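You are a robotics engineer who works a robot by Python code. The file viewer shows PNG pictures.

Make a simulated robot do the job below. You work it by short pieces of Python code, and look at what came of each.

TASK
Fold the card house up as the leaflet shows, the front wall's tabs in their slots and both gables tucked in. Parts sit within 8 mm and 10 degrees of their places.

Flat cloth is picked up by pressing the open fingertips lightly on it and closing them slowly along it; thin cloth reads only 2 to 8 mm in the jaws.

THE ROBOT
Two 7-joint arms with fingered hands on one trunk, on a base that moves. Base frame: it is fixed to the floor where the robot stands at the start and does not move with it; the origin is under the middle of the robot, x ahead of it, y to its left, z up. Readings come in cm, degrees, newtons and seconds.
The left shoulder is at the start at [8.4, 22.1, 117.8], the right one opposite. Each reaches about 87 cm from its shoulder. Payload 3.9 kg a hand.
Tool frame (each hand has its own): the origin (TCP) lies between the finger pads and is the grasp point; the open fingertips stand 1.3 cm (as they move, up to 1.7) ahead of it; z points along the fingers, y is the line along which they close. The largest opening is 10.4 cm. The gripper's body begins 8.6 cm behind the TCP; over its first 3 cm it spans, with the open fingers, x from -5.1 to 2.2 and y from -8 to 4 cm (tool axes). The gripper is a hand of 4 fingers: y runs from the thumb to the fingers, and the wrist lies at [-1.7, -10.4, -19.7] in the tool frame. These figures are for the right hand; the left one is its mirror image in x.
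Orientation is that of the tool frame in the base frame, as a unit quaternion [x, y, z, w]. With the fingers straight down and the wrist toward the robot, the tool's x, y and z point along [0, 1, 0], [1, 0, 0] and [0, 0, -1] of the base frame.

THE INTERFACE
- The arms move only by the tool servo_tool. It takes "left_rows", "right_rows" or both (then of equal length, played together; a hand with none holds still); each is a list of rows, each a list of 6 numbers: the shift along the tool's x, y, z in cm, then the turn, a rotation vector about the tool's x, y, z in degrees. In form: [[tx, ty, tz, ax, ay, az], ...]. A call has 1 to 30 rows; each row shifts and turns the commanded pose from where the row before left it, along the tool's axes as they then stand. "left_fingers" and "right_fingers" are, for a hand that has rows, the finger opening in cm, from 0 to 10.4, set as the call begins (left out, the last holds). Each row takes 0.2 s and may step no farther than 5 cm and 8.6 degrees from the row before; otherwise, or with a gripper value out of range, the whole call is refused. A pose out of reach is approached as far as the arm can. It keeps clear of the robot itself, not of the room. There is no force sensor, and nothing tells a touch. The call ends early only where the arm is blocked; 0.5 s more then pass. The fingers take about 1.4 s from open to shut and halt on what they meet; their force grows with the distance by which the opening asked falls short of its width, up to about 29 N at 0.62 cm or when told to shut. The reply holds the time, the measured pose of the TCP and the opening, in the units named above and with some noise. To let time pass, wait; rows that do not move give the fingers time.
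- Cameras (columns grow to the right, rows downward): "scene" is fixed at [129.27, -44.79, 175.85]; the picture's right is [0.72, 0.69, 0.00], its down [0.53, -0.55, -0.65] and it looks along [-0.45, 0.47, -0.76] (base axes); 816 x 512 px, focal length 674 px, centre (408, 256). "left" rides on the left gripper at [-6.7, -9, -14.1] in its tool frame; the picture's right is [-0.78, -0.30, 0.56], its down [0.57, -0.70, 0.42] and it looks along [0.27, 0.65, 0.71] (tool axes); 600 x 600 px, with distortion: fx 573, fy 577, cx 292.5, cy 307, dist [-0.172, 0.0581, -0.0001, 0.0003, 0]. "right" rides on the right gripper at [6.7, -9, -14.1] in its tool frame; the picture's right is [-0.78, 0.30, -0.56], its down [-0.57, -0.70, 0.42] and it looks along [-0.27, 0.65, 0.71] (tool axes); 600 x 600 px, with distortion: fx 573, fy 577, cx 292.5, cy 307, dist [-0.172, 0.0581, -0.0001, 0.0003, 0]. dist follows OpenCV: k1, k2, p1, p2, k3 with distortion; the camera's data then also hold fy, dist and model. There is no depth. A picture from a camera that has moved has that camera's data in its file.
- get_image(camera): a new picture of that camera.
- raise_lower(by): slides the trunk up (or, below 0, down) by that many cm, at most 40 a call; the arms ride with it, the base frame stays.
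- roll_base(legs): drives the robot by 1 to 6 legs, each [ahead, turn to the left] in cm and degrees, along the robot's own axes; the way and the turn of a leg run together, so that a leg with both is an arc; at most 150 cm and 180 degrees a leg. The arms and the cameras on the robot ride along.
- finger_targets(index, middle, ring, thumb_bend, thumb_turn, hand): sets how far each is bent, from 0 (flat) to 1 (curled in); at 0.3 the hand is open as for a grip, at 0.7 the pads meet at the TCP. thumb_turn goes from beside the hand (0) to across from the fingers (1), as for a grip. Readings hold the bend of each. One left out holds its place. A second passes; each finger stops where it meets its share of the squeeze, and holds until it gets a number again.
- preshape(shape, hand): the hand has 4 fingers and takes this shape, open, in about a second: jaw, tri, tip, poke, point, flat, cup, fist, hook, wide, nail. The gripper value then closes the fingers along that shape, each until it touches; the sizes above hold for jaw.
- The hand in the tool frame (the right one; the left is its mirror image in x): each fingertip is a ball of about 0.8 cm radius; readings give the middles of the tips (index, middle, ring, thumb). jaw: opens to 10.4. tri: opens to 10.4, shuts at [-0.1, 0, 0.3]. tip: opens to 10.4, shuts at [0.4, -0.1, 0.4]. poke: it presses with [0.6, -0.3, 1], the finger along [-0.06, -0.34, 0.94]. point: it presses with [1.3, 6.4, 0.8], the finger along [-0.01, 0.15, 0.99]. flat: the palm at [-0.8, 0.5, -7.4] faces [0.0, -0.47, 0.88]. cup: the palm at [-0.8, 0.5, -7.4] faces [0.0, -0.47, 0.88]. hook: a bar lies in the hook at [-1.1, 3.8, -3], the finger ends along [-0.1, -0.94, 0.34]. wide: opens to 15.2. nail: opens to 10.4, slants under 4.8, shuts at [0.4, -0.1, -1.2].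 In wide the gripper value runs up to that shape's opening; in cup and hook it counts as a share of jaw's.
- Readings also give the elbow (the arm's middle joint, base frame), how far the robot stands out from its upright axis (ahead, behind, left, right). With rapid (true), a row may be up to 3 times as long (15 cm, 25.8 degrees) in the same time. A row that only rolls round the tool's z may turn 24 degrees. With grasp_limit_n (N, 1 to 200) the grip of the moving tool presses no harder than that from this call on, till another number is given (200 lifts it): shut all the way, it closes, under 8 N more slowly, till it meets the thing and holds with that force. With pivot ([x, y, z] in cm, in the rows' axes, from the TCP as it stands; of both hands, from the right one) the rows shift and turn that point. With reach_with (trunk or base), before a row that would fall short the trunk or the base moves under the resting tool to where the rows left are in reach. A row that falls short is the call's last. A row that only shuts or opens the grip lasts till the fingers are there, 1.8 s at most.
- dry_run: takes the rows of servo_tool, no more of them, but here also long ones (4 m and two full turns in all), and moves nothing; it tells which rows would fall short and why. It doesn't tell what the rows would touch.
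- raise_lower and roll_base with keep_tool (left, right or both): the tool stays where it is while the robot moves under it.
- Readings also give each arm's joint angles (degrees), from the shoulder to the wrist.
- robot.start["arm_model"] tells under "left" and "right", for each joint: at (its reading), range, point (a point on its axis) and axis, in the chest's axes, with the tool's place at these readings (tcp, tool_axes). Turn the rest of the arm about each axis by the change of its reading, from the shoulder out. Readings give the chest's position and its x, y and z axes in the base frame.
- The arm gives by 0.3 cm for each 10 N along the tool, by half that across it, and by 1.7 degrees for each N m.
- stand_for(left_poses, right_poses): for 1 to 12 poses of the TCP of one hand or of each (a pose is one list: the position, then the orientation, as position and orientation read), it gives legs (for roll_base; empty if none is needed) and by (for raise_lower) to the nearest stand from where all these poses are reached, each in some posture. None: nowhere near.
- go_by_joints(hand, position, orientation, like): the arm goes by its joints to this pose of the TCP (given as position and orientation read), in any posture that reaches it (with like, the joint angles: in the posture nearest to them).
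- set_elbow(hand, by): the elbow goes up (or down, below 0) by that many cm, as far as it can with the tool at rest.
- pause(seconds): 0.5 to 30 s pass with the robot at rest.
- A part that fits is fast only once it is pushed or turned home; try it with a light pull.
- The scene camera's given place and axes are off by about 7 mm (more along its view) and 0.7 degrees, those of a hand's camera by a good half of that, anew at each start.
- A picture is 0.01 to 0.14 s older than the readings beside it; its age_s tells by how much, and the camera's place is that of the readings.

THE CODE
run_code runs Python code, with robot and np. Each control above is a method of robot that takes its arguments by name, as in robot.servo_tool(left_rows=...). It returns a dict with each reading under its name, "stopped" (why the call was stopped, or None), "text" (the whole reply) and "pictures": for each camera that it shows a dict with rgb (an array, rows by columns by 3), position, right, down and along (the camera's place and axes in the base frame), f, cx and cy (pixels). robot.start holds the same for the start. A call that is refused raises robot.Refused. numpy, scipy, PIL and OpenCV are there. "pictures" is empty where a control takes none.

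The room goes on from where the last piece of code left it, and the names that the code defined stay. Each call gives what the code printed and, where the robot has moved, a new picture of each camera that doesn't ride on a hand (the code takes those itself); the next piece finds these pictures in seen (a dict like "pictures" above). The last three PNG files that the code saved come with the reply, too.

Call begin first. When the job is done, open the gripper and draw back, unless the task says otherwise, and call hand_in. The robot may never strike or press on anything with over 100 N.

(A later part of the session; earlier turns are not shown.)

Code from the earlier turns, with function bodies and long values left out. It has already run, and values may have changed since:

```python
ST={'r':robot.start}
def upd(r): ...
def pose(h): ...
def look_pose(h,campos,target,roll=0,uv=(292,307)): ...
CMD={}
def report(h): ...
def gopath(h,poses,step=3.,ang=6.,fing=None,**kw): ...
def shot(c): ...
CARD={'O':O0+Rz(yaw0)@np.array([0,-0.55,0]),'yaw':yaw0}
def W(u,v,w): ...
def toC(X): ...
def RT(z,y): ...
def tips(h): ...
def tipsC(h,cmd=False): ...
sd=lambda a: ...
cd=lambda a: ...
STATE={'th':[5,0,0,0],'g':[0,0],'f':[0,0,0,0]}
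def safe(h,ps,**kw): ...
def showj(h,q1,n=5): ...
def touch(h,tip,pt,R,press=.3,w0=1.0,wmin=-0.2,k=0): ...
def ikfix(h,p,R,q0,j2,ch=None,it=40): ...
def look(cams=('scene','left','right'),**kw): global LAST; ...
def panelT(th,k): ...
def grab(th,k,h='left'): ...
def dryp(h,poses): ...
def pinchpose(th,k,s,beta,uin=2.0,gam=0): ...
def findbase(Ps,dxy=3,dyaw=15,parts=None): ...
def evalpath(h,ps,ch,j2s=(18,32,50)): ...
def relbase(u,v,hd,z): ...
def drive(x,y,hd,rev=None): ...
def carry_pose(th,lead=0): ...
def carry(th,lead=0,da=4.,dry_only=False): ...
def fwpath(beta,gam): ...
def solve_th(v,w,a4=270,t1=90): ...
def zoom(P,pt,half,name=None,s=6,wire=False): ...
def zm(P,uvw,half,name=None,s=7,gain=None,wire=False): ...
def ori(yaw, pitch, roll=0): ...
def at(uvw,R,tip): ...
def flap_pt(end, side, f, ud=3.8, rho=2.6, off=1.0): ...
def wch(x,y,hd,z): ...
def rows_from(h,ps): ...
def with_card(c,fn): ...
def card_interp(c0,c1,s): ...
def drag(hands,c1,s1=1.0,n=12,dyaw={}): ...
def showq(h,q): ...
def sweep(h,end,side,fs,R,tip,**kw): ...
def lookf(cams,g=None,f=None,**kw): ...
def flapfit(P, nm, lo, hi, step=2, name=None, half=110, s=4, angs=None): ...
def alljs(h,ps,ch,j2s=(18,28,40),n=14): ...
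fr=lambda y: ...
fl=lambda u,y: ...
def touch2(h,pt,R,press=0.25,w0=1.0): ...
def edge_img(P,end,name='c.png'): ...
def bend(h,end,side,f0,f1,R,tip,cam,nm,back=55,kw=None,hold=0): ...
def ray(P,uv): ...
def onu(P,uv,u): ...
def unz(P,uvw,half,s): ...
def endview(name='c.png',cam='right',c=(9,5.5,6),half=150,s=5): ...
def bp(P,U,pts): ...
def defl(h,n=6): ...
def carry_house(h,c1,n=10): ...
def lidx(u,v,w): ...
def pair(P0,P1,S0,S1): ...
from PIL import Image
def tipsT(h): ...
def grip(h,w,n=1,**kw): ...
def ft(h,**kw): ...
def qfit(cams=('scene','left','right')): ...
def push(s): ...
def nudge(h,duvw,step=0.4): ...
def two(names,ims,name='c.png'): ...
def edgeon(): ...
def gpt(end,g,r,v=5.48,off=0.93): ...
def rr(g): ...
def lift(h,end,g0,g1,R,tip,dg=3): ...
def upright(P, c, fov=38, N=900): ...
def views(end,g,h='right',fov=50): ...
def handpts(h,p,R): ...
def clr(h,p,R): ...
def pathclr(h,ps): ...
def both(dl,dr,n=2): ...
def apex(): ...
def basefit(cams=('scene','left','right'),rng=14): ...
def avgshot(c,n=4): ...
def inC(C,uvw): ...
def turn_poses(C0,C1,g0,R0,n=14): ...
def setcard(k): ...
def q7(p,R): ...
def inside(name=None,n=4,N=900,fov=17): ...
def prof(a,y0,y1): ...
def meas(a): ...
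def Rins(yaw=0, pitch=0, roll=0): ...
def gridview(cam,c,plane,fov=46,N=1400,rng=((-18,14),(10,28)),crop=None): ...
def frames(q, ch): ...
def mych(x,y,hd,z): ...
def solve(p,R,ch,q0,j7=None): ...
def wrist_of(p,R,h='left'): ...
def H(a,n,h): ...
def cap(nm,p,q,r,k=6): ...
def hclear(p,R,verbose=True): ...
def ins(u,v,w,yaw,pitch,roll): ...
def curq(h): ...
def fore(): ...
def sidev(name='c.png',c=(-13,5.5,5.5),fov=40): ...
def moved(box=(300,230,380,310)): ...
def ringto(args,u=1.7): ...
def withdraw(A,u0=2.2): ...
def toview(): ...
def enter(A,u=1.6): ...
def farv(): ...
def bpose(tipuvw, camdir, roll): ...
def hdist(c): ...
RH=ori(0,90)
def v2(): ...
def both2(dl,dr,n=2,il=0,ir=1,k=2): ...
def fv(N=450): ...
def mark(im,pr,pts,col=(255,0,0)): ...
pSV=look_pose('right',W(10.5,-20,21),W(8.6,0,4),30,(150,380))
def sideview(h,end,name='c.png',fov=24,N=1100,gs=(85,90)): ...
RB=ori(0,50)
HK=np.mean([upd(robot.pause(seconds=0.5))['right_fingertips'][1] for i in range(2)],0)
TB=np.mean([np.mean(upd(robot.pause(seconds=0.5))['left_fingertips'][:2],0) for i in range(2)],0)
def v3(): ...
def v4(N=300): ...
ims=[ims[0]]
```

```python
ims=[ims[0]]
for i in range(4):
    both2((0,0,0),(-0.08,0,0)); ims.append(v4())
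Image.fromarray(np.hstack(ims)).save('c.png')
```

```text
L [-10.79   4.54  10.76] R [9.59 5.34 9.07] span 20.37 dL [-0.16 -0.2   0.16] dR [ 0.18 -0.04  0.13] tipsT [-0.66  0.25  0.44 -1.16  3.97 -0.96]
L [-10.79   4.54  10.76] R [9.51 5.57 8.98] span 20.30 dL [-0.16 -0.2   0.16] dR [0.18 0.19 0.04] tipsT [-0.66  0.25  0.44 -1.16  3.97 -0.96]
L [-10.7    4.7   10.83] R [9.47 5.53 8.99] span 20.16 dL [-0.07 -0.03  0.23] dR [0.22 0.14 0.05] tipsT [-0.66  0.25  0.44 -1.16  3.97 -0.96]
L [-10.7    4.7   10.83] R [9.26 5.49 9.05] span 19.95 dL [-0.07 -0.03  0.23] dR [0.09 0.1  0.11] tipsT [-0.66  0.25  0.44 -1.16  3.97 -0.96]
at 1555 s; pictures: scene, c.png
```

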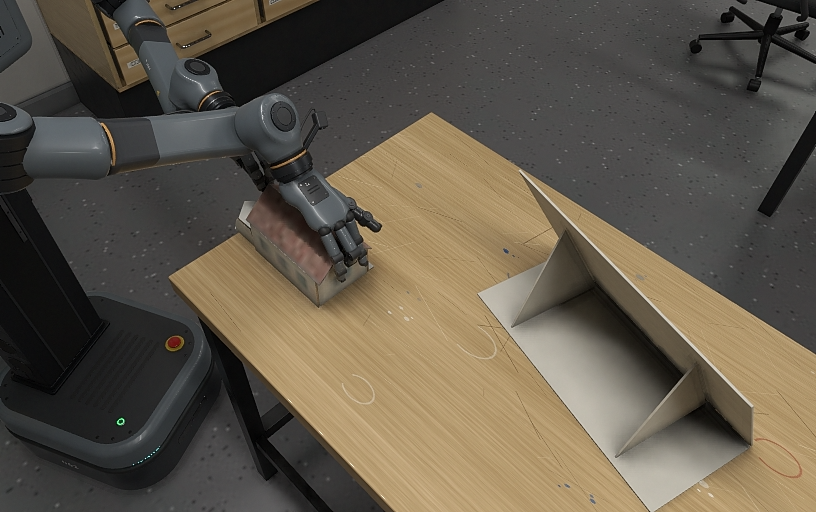

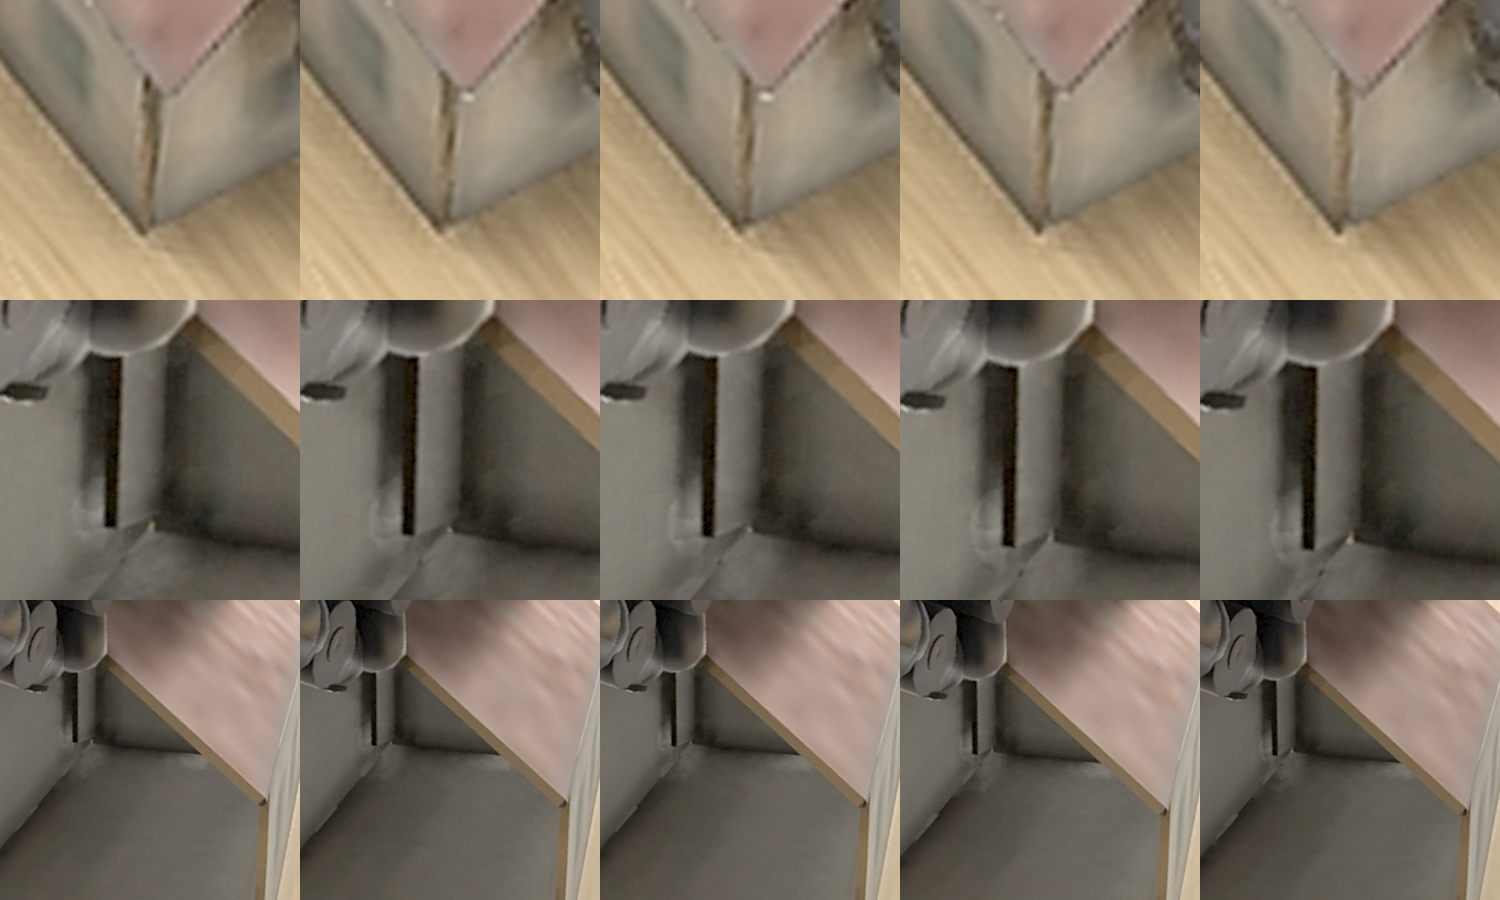

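```python
ims=[ims[0]]
for i in range(2):
    both2((0,0,0),(-0.1,0,0)); ims.append(v4())
upd(robot.pause(seconds=3))
both2((0,0,0),(0.5,0,0)); ims.append(v4())
both2((0,0,0),(1.2,0,0),n=3); ims.append(v4())
Image.fromarray(np.hstack(ims)).save('c.png')
```

```text
L [-10.7    4.7   10.83] R [9.19 5.41 9.02] span 19.89 dL [-0.08 -0.03  0.23] dR [0.12 0.03 0.08] tipsT [-0.66  0.25  0.44 -1.16  3.97 -0.96]
L [-10.7    4.7   10.84] R [9.04 5.43 9.04] span 19.73 dL [-0.07 -0.03  0.24] dR [0.07 0.04 0.1 ] tipsT [-0.66  0.25  0.44 -1.16  3.97 -0.96]
L [-10.65   4.69  10.67] R [9.43 5.53 8.92] span 20.08 dL [-0.03 -0.04  0.06] dR [ 0.14  0.03 -0.07] tipsT [-0.66  0.25  0.44 -1.05  3.79 -1.  ]
L [-10.65   4.69  10.66] R [10.6   5.29  9.22] span 21.25 dL [-0.03 -0.04  0.06] dR [ 0.11 -0.2   0.25] tipsT [-0.66  0.25  0.44 -1.05  3.79 -1.  ]
at 1565 s; pictures: scene, c.png
```

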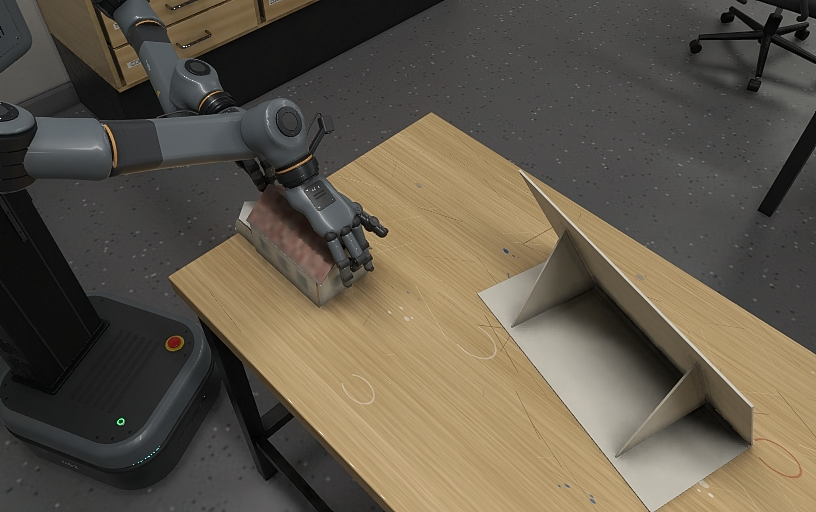

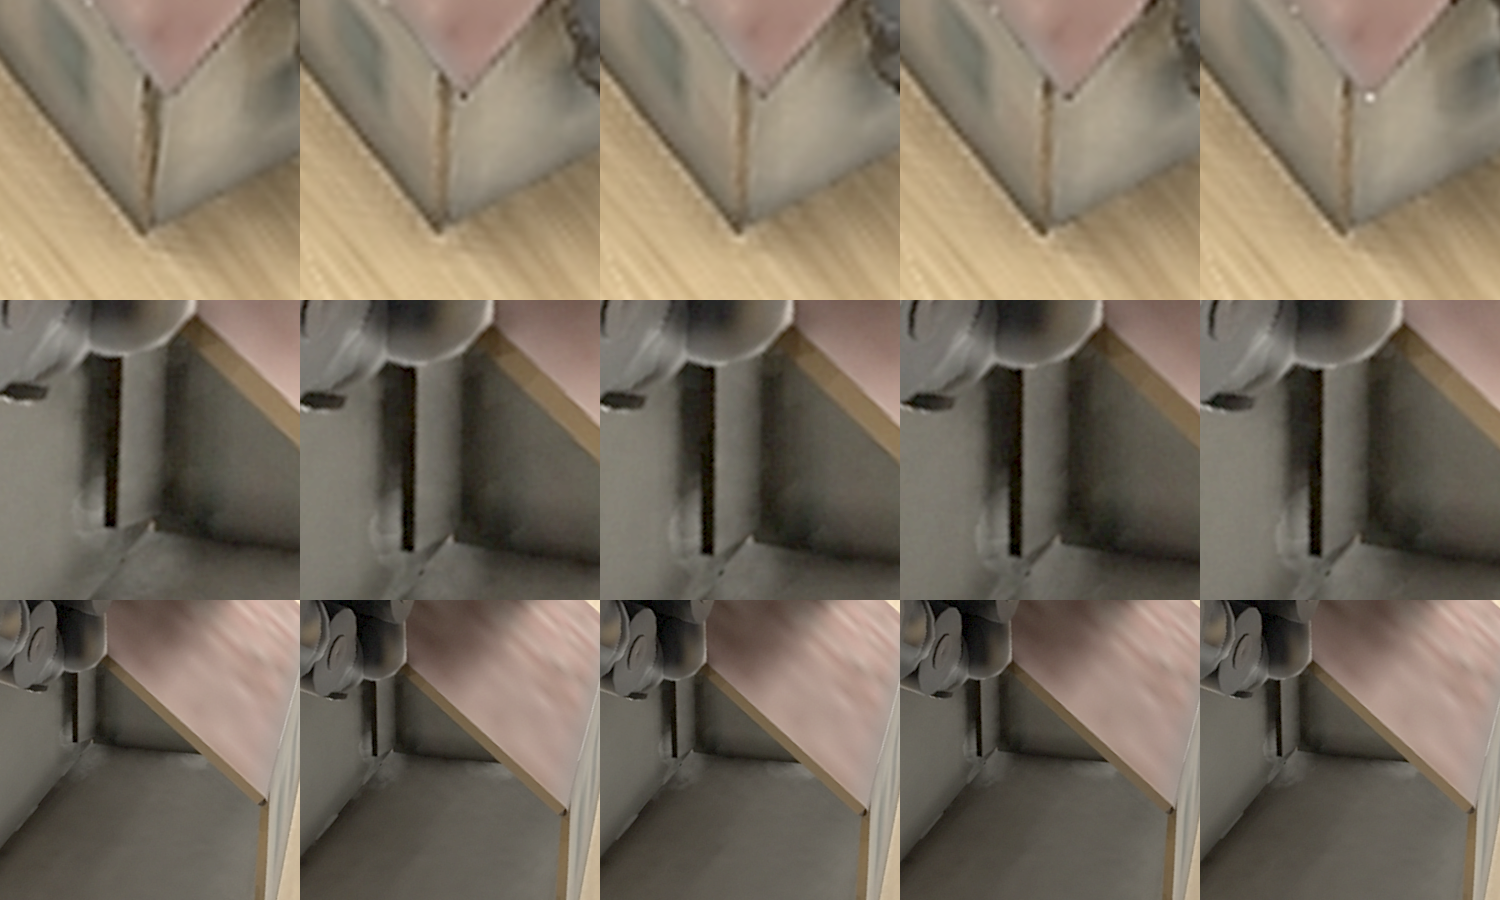

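```python
gopath('right',[at((15,5.5,9.1),RH,HK),at((16,5.5,20),RH,HK)],step=2)
gopath('left',[at((-17,5.5,12),RB,TB)],step=1.5)
r=robot.preshape(shape='point',hand='left'); upd(r)
peL=look_pose('left',W(-41,5.5,10),W(-10,5.5,4),30,(430,240))
safe('left',[peL])
safe('right',[(pSV[0]+np.array([0,0,10.]),pSV[1]),pSV])
upd(robot.pause(seconds=0.5))
a,pr,P=sideview('right','F',name='b.png')
for nm,p in [('wall end bottom',(8.65,0,0)),('wall end top',(8.65,0,6.9))]: print(nm,np.round(pr(p)))
a,pr,_=inside('c.png',N=1400,fov=23); meas(a)
```

```text
right at [ 78.35   0.35 104.42] meas-cmd [-0.01  0.08  0.14] rot [ 0.32 -0.01  0.19] w 4.46 J [89, 15, -89, 54, 60, -73, 91] t 1567.0
left at [48.52  0.29 97.62] meas-cmd [-0.   -0.05  0.19] rot [ 0.23  0.05 -0.13] w 0.0 J [-20, 48, -28, 126, -39, -12, 70] t 1568.5
left at [41.17  7.2  89.59] meas-cmd [-0.02 -0.02  0.07] rot [ 0.3   0.05 -0.14] w 9.6 J [-35, 36, -13, 112, -36, 15, 64] t 1571.7
right at [ 78.16 -14.63  92.63] meas-cmd [0.33 0.2  0.09] rot [-0.01 -0.23  0.  ] w 4.46 J [50, 41, -50, 58, 124, -46, -14] t 1576.0
wall end bottom [ 541. 1032.]
wall end top [540. 522.]
flap edges 344 1076 gap 732 walls 110 1297 width 1187
at 1577 s; pictures: scene, b.png, c.png
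```

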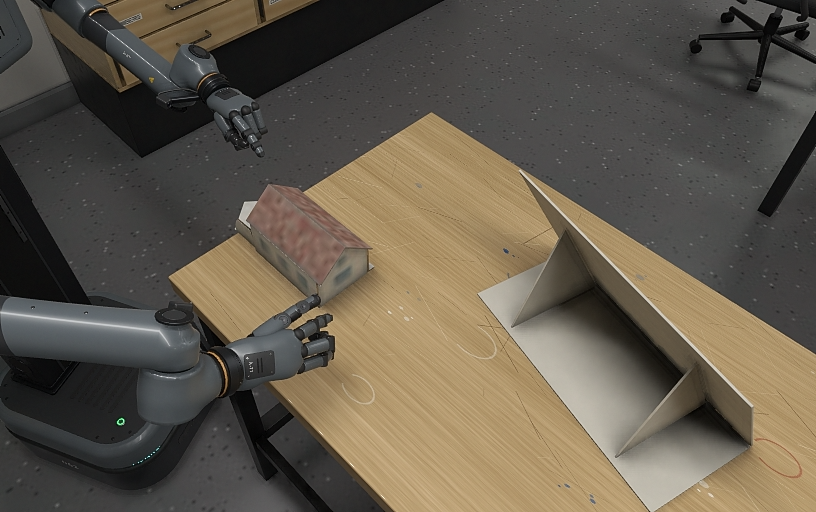

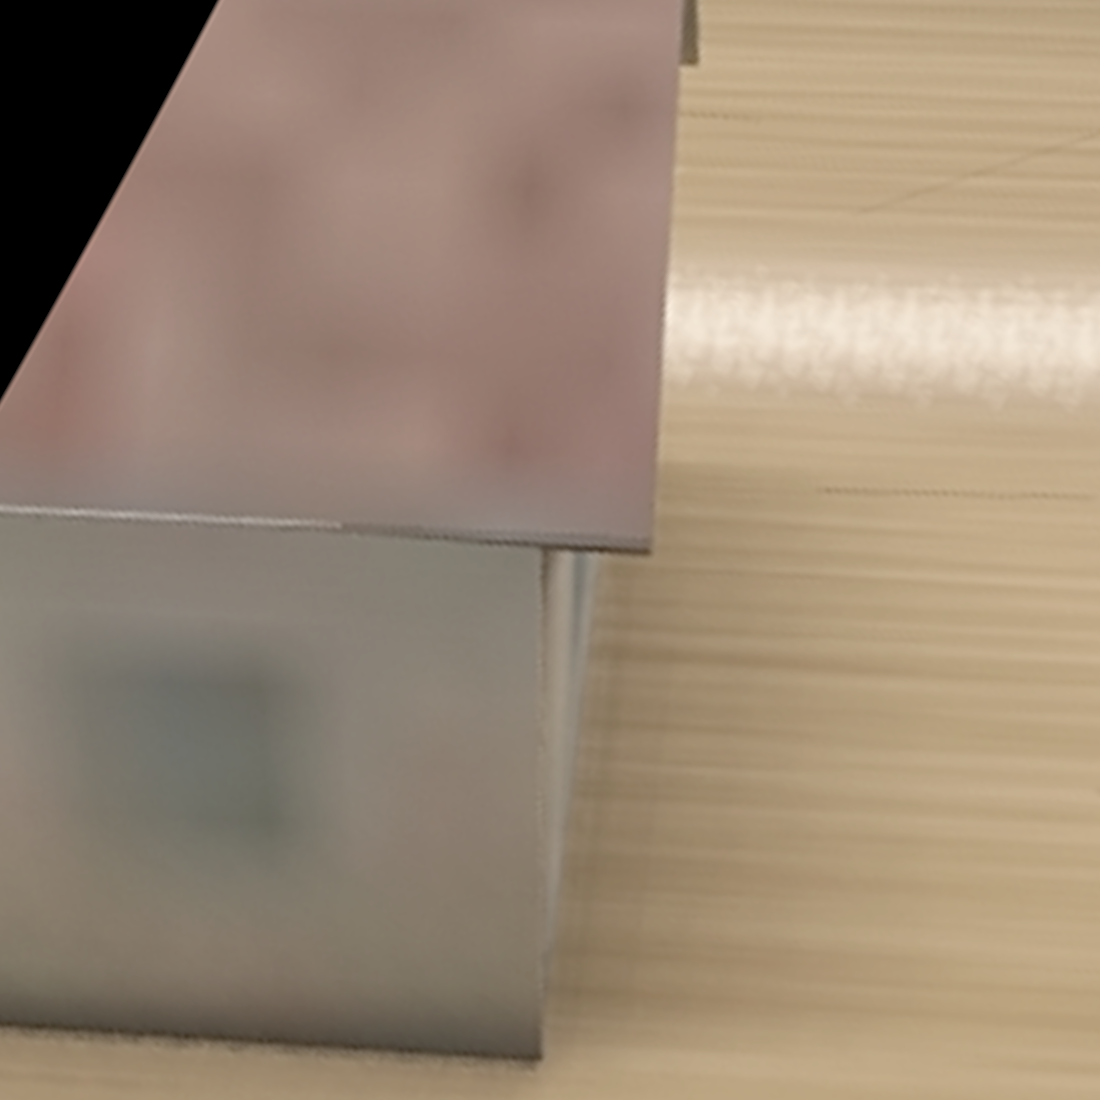

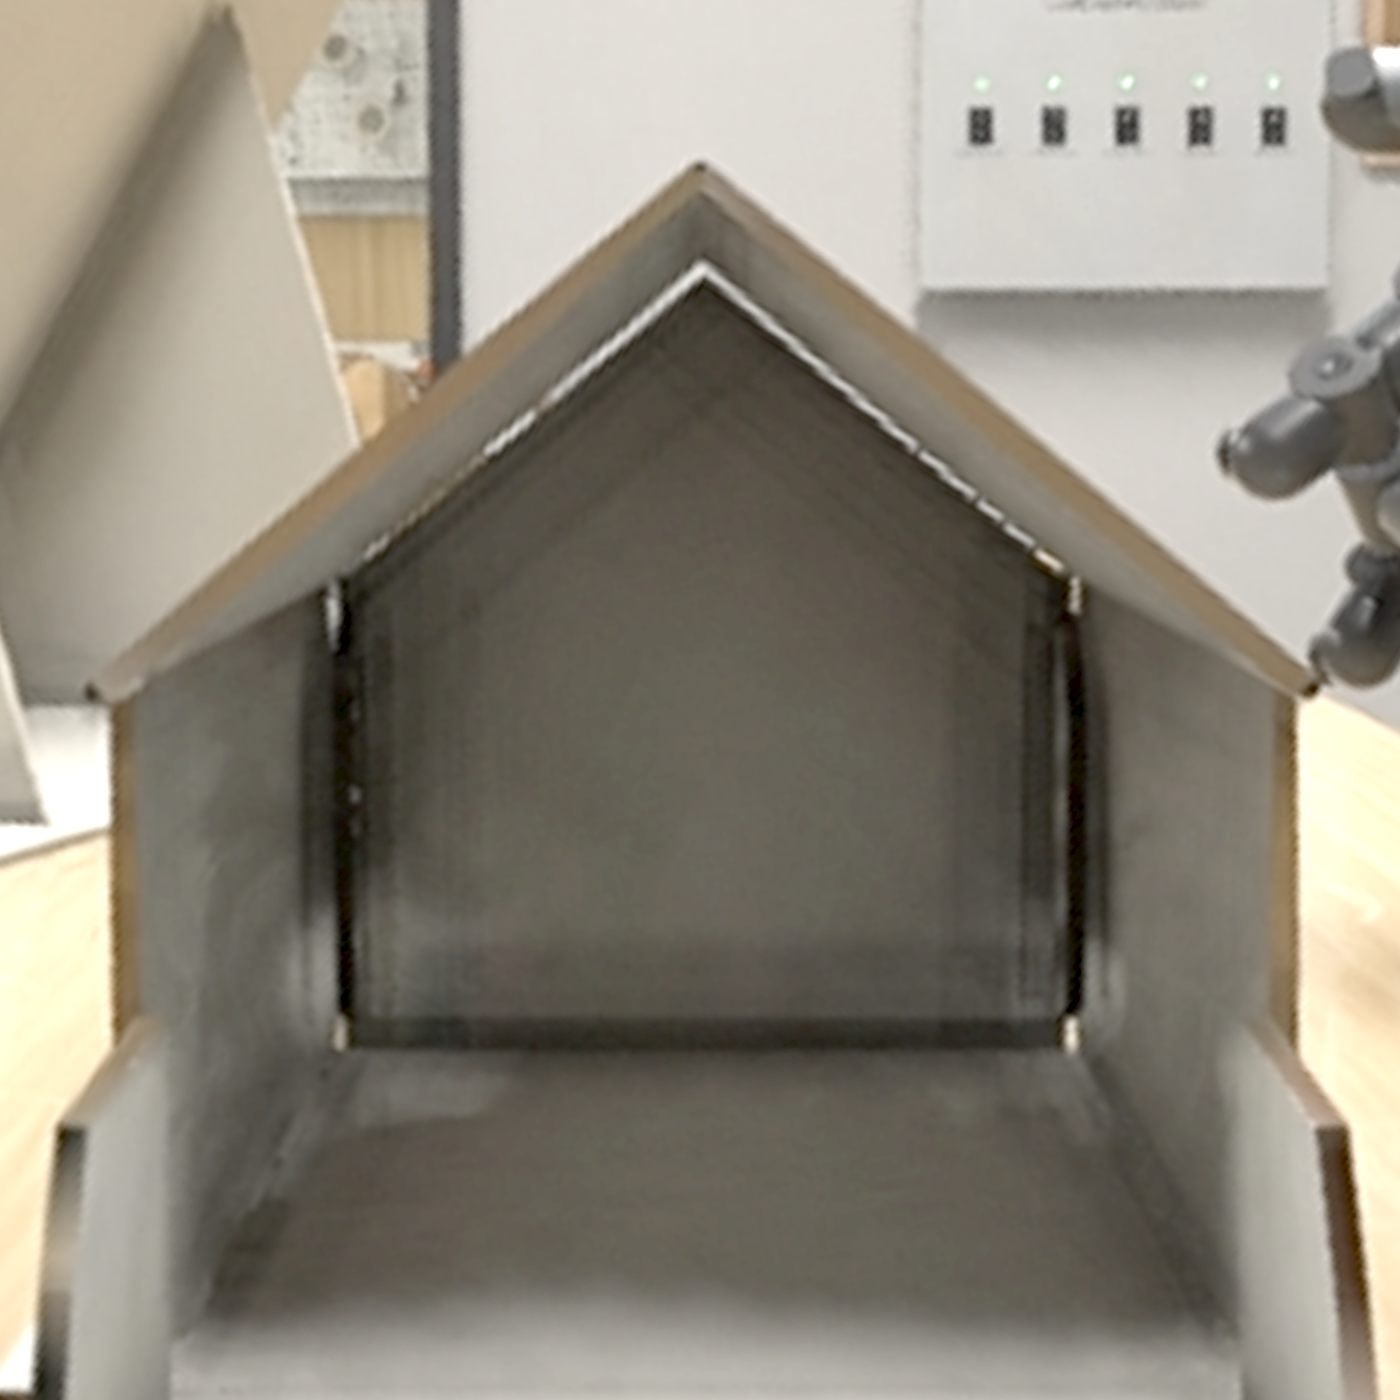

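```python
STATE['g'][1]=90.
basefit(('scene','left','right'),rng=4); print(CARD)
RGL=RT((cd(12),0,sd(12)),(0,1,0)); RHr=ori(90,90)
TL=np.mean([upd(robot.pause(seconds=0.5))['left_fingertips'][0] for i in range(2)],0); print(TL)
ps=[at((-27,5.48,6),RGL,TL),at((-24,5.48,-2.5),RGL,TL),at((-17.35,5.48,-2.2),RGL,TL)]+[at(gpt('N',g,rr(g)),RGL,TL) for g in (20,45,70,90)]
print(dryp('left',ps)[:500])
print(dryp('right',[(CMD['right'][0]+np.array([0,0,14.]),CMD['right'][1]),(W(-3,5.6,19),RHr),(W(-3,5.6,11),RHr)])[:400])
```

```text
FIT O [65.78 -5.82 85.3 ] yaw -2.1 th [90.4 47.5 81.5 46.4] cum [ 90.4 137.9 219.4 265.8] g [-0. 90.] f [93. 94. 92. 92.] tip [11.46  0.32] score 209
th fit [90.4 47.5 81.5 46.4]
{'O': array([65.78, -5.82, 85.3 ]), 'yaw': np.float64(-2.109867506101966)}
[-1.39  6.28  0.04]
every row is in reach
left fingertips at the last pose, as now bent (base frame): [[56.4, -0.1, 92.8], [51.1, -6.9, 89.3], [51.0, -7.1, 87.3], [53.6, -3.3, 92.7]]
every row is in reach
right fingertips at the last pose, as now bent (base frame): [[62.1, 5.7, 96.1], [64.3, 3.6, 97.4], [66.8, 5.8, 96.4], [58.3, 4.9, 100.5]]
at 1578 s; pictures: scene, a.png, b.png
```

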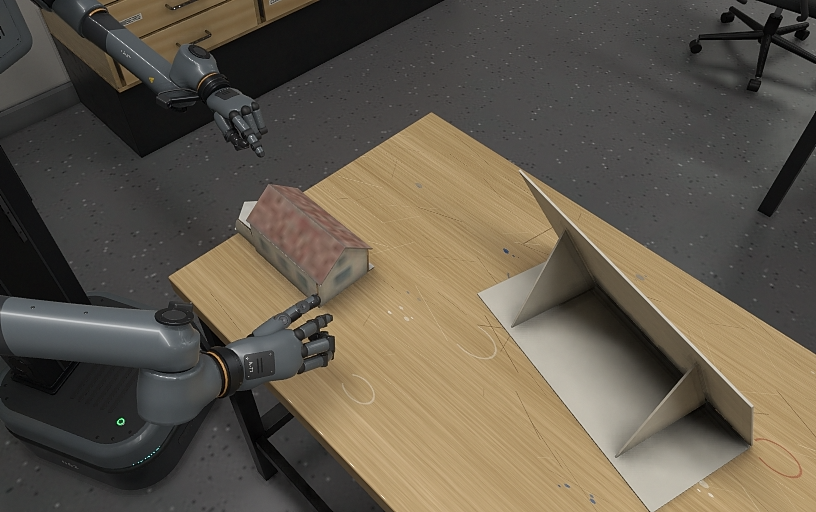

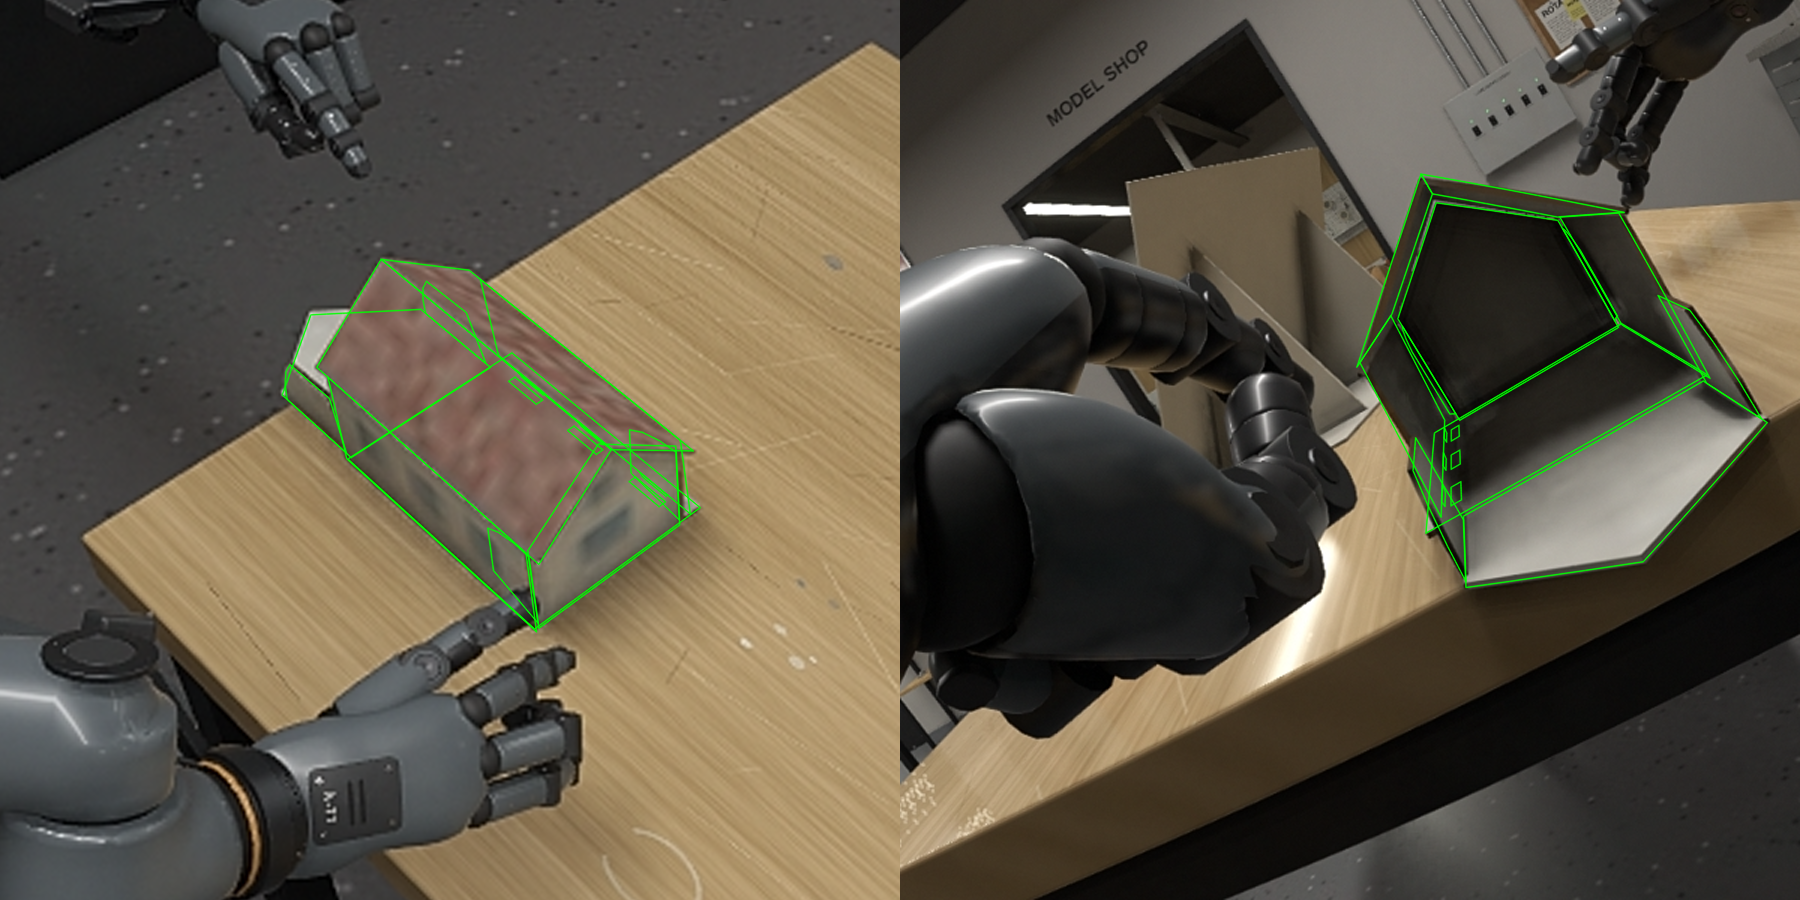

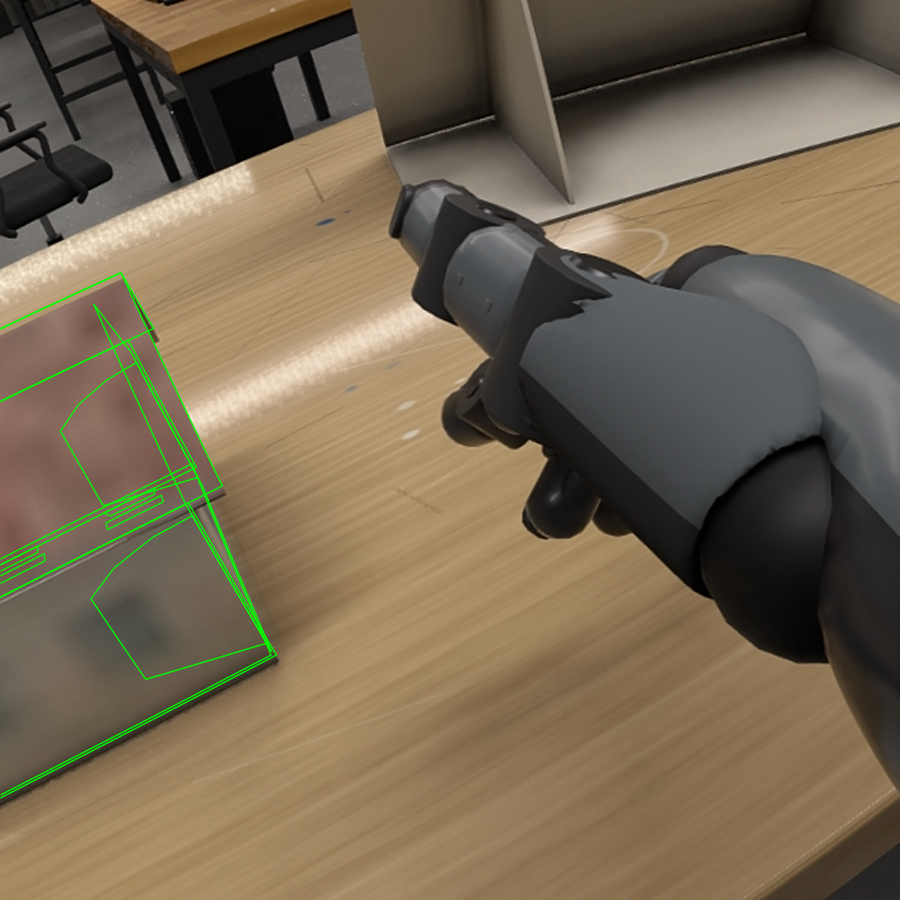

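```python
safe('right',[(CMD['right'][0]+np.array([0,0,14.]),CMD['right'][1])])
r=robot.preshape(shape='jaw',hand='right'); upd(r)
grip('right',2.0,n=3); upd(robot.pause(seconds=1))
safe('right',[(W(-4,5.6,19),RHr),(W(-4,5.6,12.6),RHr)],step=2)
upd(robot.pause(seconds=0.5)); print(np.round(tipsC('right'),2).tolist())
L=avgshot('left',2);Rr=shot('right')
b,pr=upright(L,(-4,5.5,9),26,900); b=np.clip(255*(b/255.*1.3)**0.7,0,255).astype(np.uint8)
a,_=upright(Rr,(-9,4,6),55,900)
Image.fromarray(np.hstack([b,a])).save('c.png')
```

```text
right at [ 77.9  -14.73 106.74] meas-cmd [0.07 0.1  0.2 ] rot [-0.15 -0.17 -0.05] w 4.46 J [57, 56, -53, 78, 123, -44, 6] t 1579.0
right at [62.09 -0.09 97.89] meas-cmd [ 0.1  -0.01 -0.01] rot [ 0.11 -0.   -0.18] w 2.08 J [75, 37, -81, 92, 76, -41, 9] t 1586.9
[[-4.68, 7.24, 12.23], [-2.74, 7.48, 12.14], [-0.81, 7.38, 12.52], [-3.87, 3.85, 12.21]]
at 1587 s; pictures: scene, c.png
```

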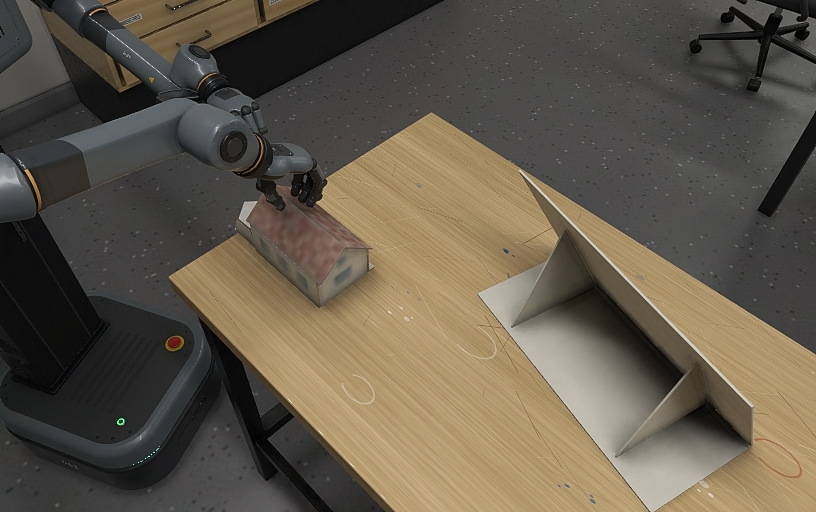

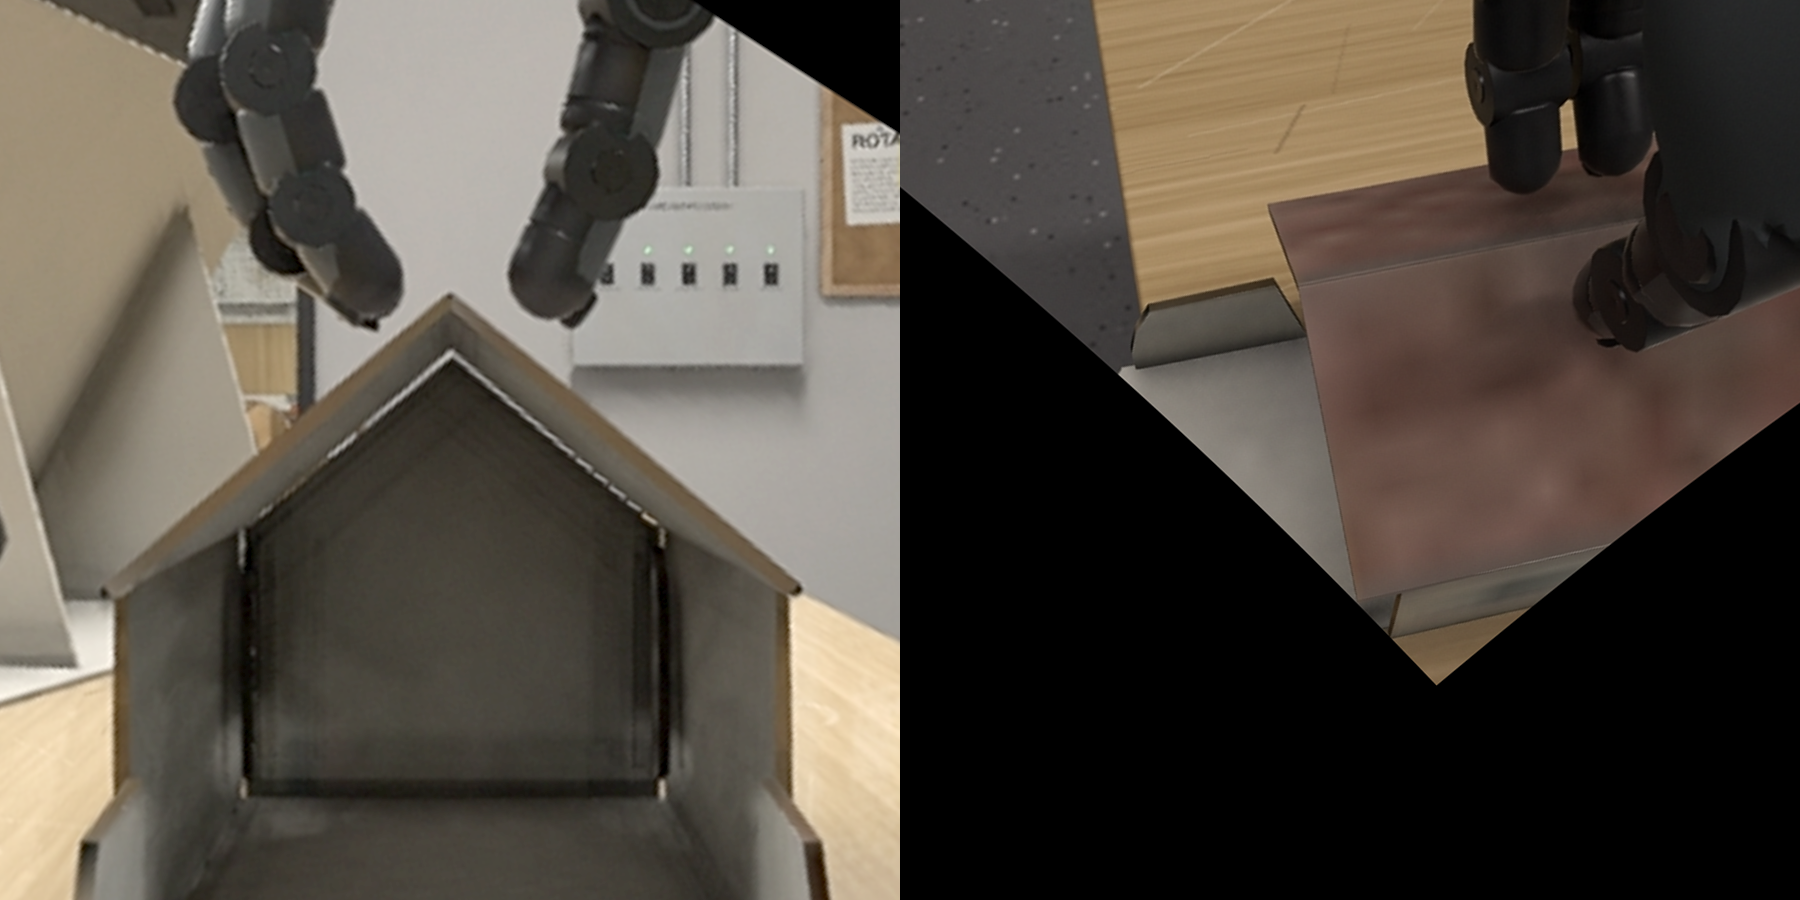

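```python
gopath('right',[(W(-5.5,5.68,12.4),RHr)],step=0.8)
gopath('right',[(W(-5.5,5.68,11.5),RHr)],step=0.3)
gopath('right',[(W(-5.5,5.68,11.05),RHr)],step=0.15)
upd(robot.pause(seconds=0.5)); report('right'); print(np.round(toC(pose('right')[0]),2),np.round(tipsC('right'),2).tolist())
a,pr,_=inside('c.png',N=1400,fov=23); meas(a)
Rr=shot('right'); a,_=upright(Rr,(-9,4,6),55,900); Image.fromarray(a).save('b.png')
```

```text
right at [60.72 -0.02 97.69] meas-cmd [ 0.22 -0.08 -0.01] rot [-0.    0.   -0.18] w 2.08 J [74, 37, -82, 94, 73, -41, 13] t 1588.2
right at [60.57  0.09 96.86] meas-cmd [0.07 0.03 0.06] rot [ 0.11 -0.   -0.18] w 2.09 J [74, 36, -82, 94, 72, -40, 13] t 1589.5
right at [60.49  0.28 96.78] meas-cmd [-0.01  0.22  0.43] rot [ 0.57 -0.24 -0.18] w 2.09 J [74, 36, -82, 94, 71, -40, 13] t 1590.8
right at [60.48  0.27 96.8 ] meas-cmd [-0.02  0.21  0.45] rot [ 0.45 -0.24 -0.3 ] w 1.8 J [74, 36, -82, 94, 71, -40, 13] t 1591.3
[-5.52  5.89 11.5 ] [[-6.32, 7.52, 11.19], [-4.38, 7.75, 11.11], [-2.45, 7.65, 11.5], [-5.58, 4.0, 11.1]]
flap edges 342 1073 gap 731 walls 109 1294 width 1185
at 1591 s; pictures: scene, c.png, b.png
```

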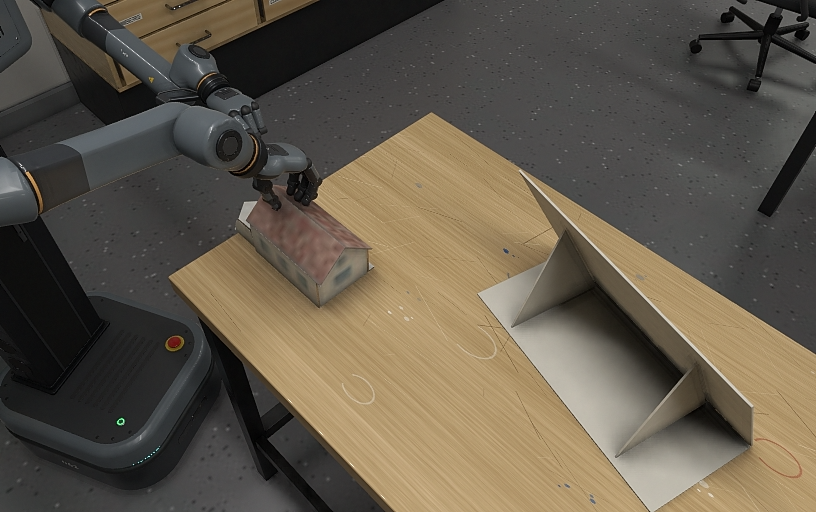

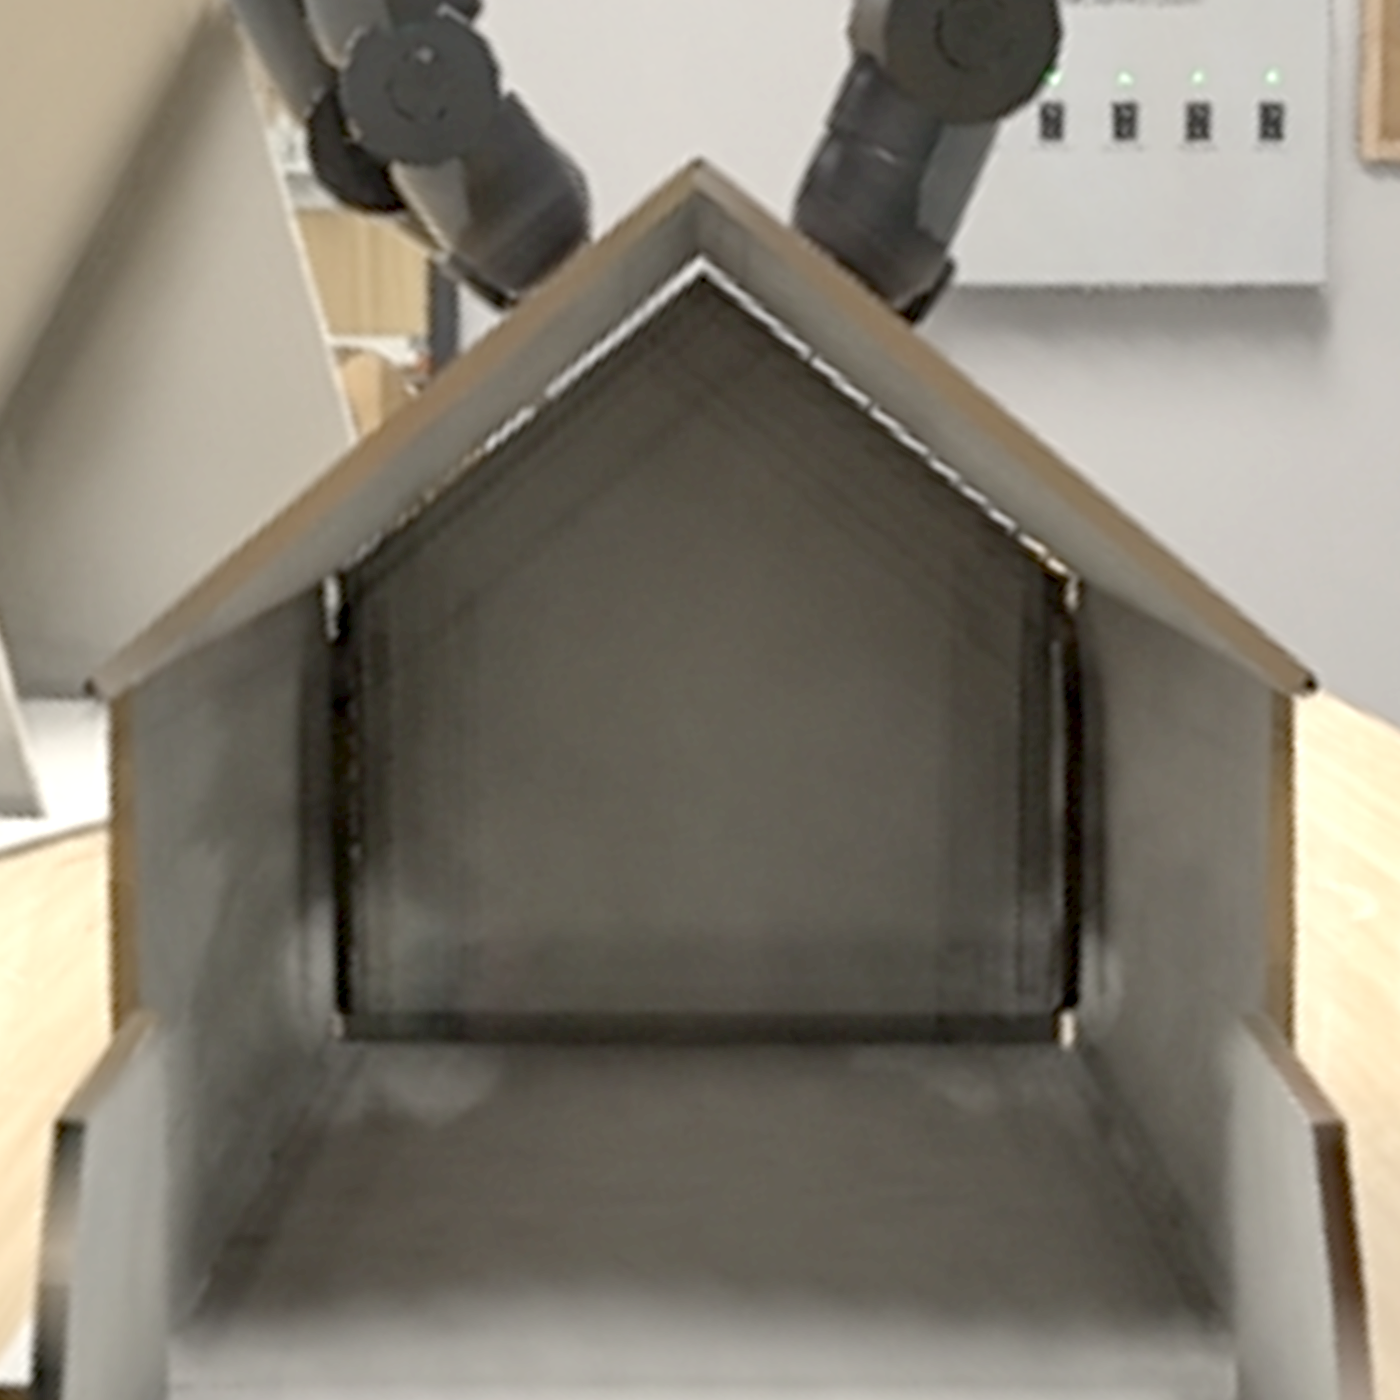

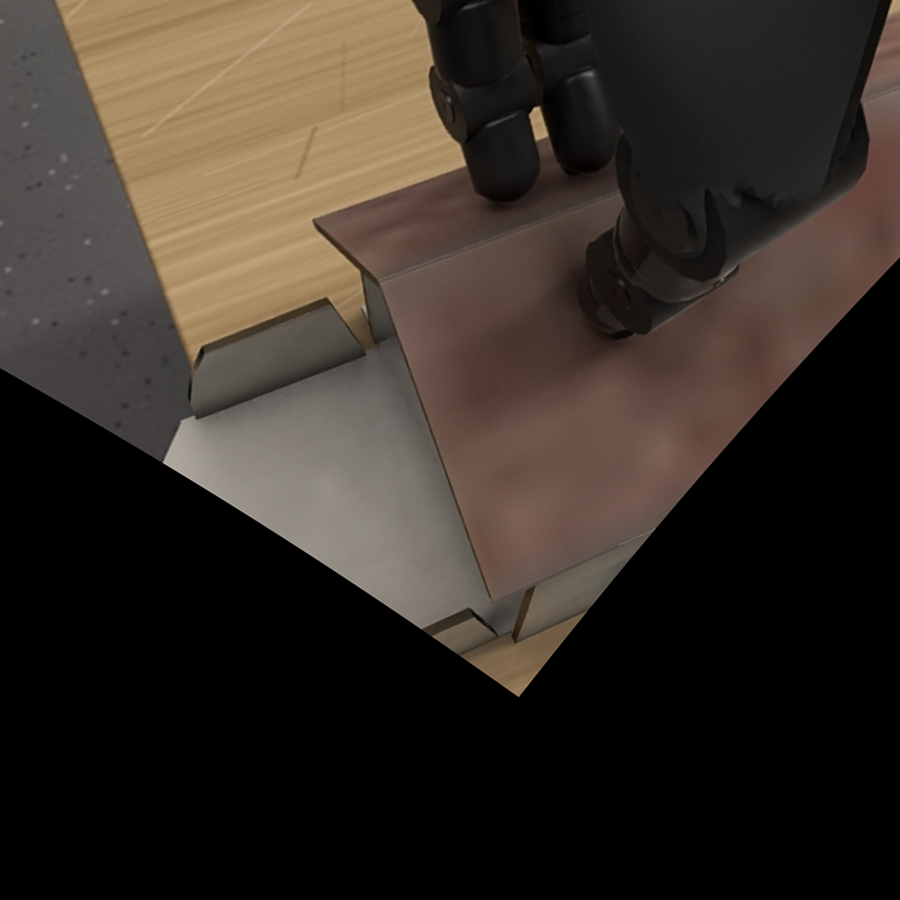

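```python
nudge('right',(0,0.1,0),step=0.1)
ps=[(CMD['left'][0]+W(-6,0,3)-W(0,0,0),CMD['left'][1]),at((-27,5.48,7),RGL,TL),at((-24,5.48,-2.5),RGL,TL)]
safe('left',ps,step=2.5)
print(np.round(tipsC('left'),2).tolist(),ST['r']['left_elbow'])
gopath('left',[at((-17.35,5.48,-2.2),RGL,TL)],step=1.0)
print(np.round(tipsC('left'),2).tolist())
def v5(g):
    STATE['g'][0]=g
    L=shot('left'); Rr=shot('right'); S=shot('scene')
    a,_=upright(Rr,(-10.5,5,5),42,800); a=np.clip(255*(a/255.)**0.75,0,255).astype(np.uint8)
    b,_=upright(L,(-11,3,4),50,800); b=np.clip(255*(b/255.*1.2)**0.7,0,255).astype(np.uint8)
    Image.fromarray(np.hstack([a,b])).save('c.png')
v5(0)
```

```text
right at [60.44  0.31 96.79] meas-cmd [-0.06  0.15  0.44] rot [ 0.45 -0.24 -0.18] w 2.12 J [74, 36, -82, 93, 72, -40, 13] t 1592.0
left at [41.96 -5.86 81.64] meas-cmd [-0.06 -0.11  0.21] rot [ 0.36 -0.19  0.19] w 9.6 J [-22, 11, -46, 83, 54, 67, 46] t 1597.3
[[-24.08, 5.35, -2.25], [-29.05, -1.58, -5.92], [-29.19, -1.85, -7.94], [-26.67, 2.07, -2.47]] [-1.69, -8.97, 100.21]
left at [48.58 -6.07 81.78] meas-cmd [-0.08 -0.08  0.05] rot [ 0.2  -0.02  0.18] w 9.6 J [-13, 7, -47, 77, 61, 66, 42] t 1599.2
[[-17.45, 5.39, -2.13], [-22.44, -1.55, -5.77], [-22.58, -1.82, -7.78], [-20.04, 2.11, -2.33]]
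at 1599 s; pictures: scene, c.png
```

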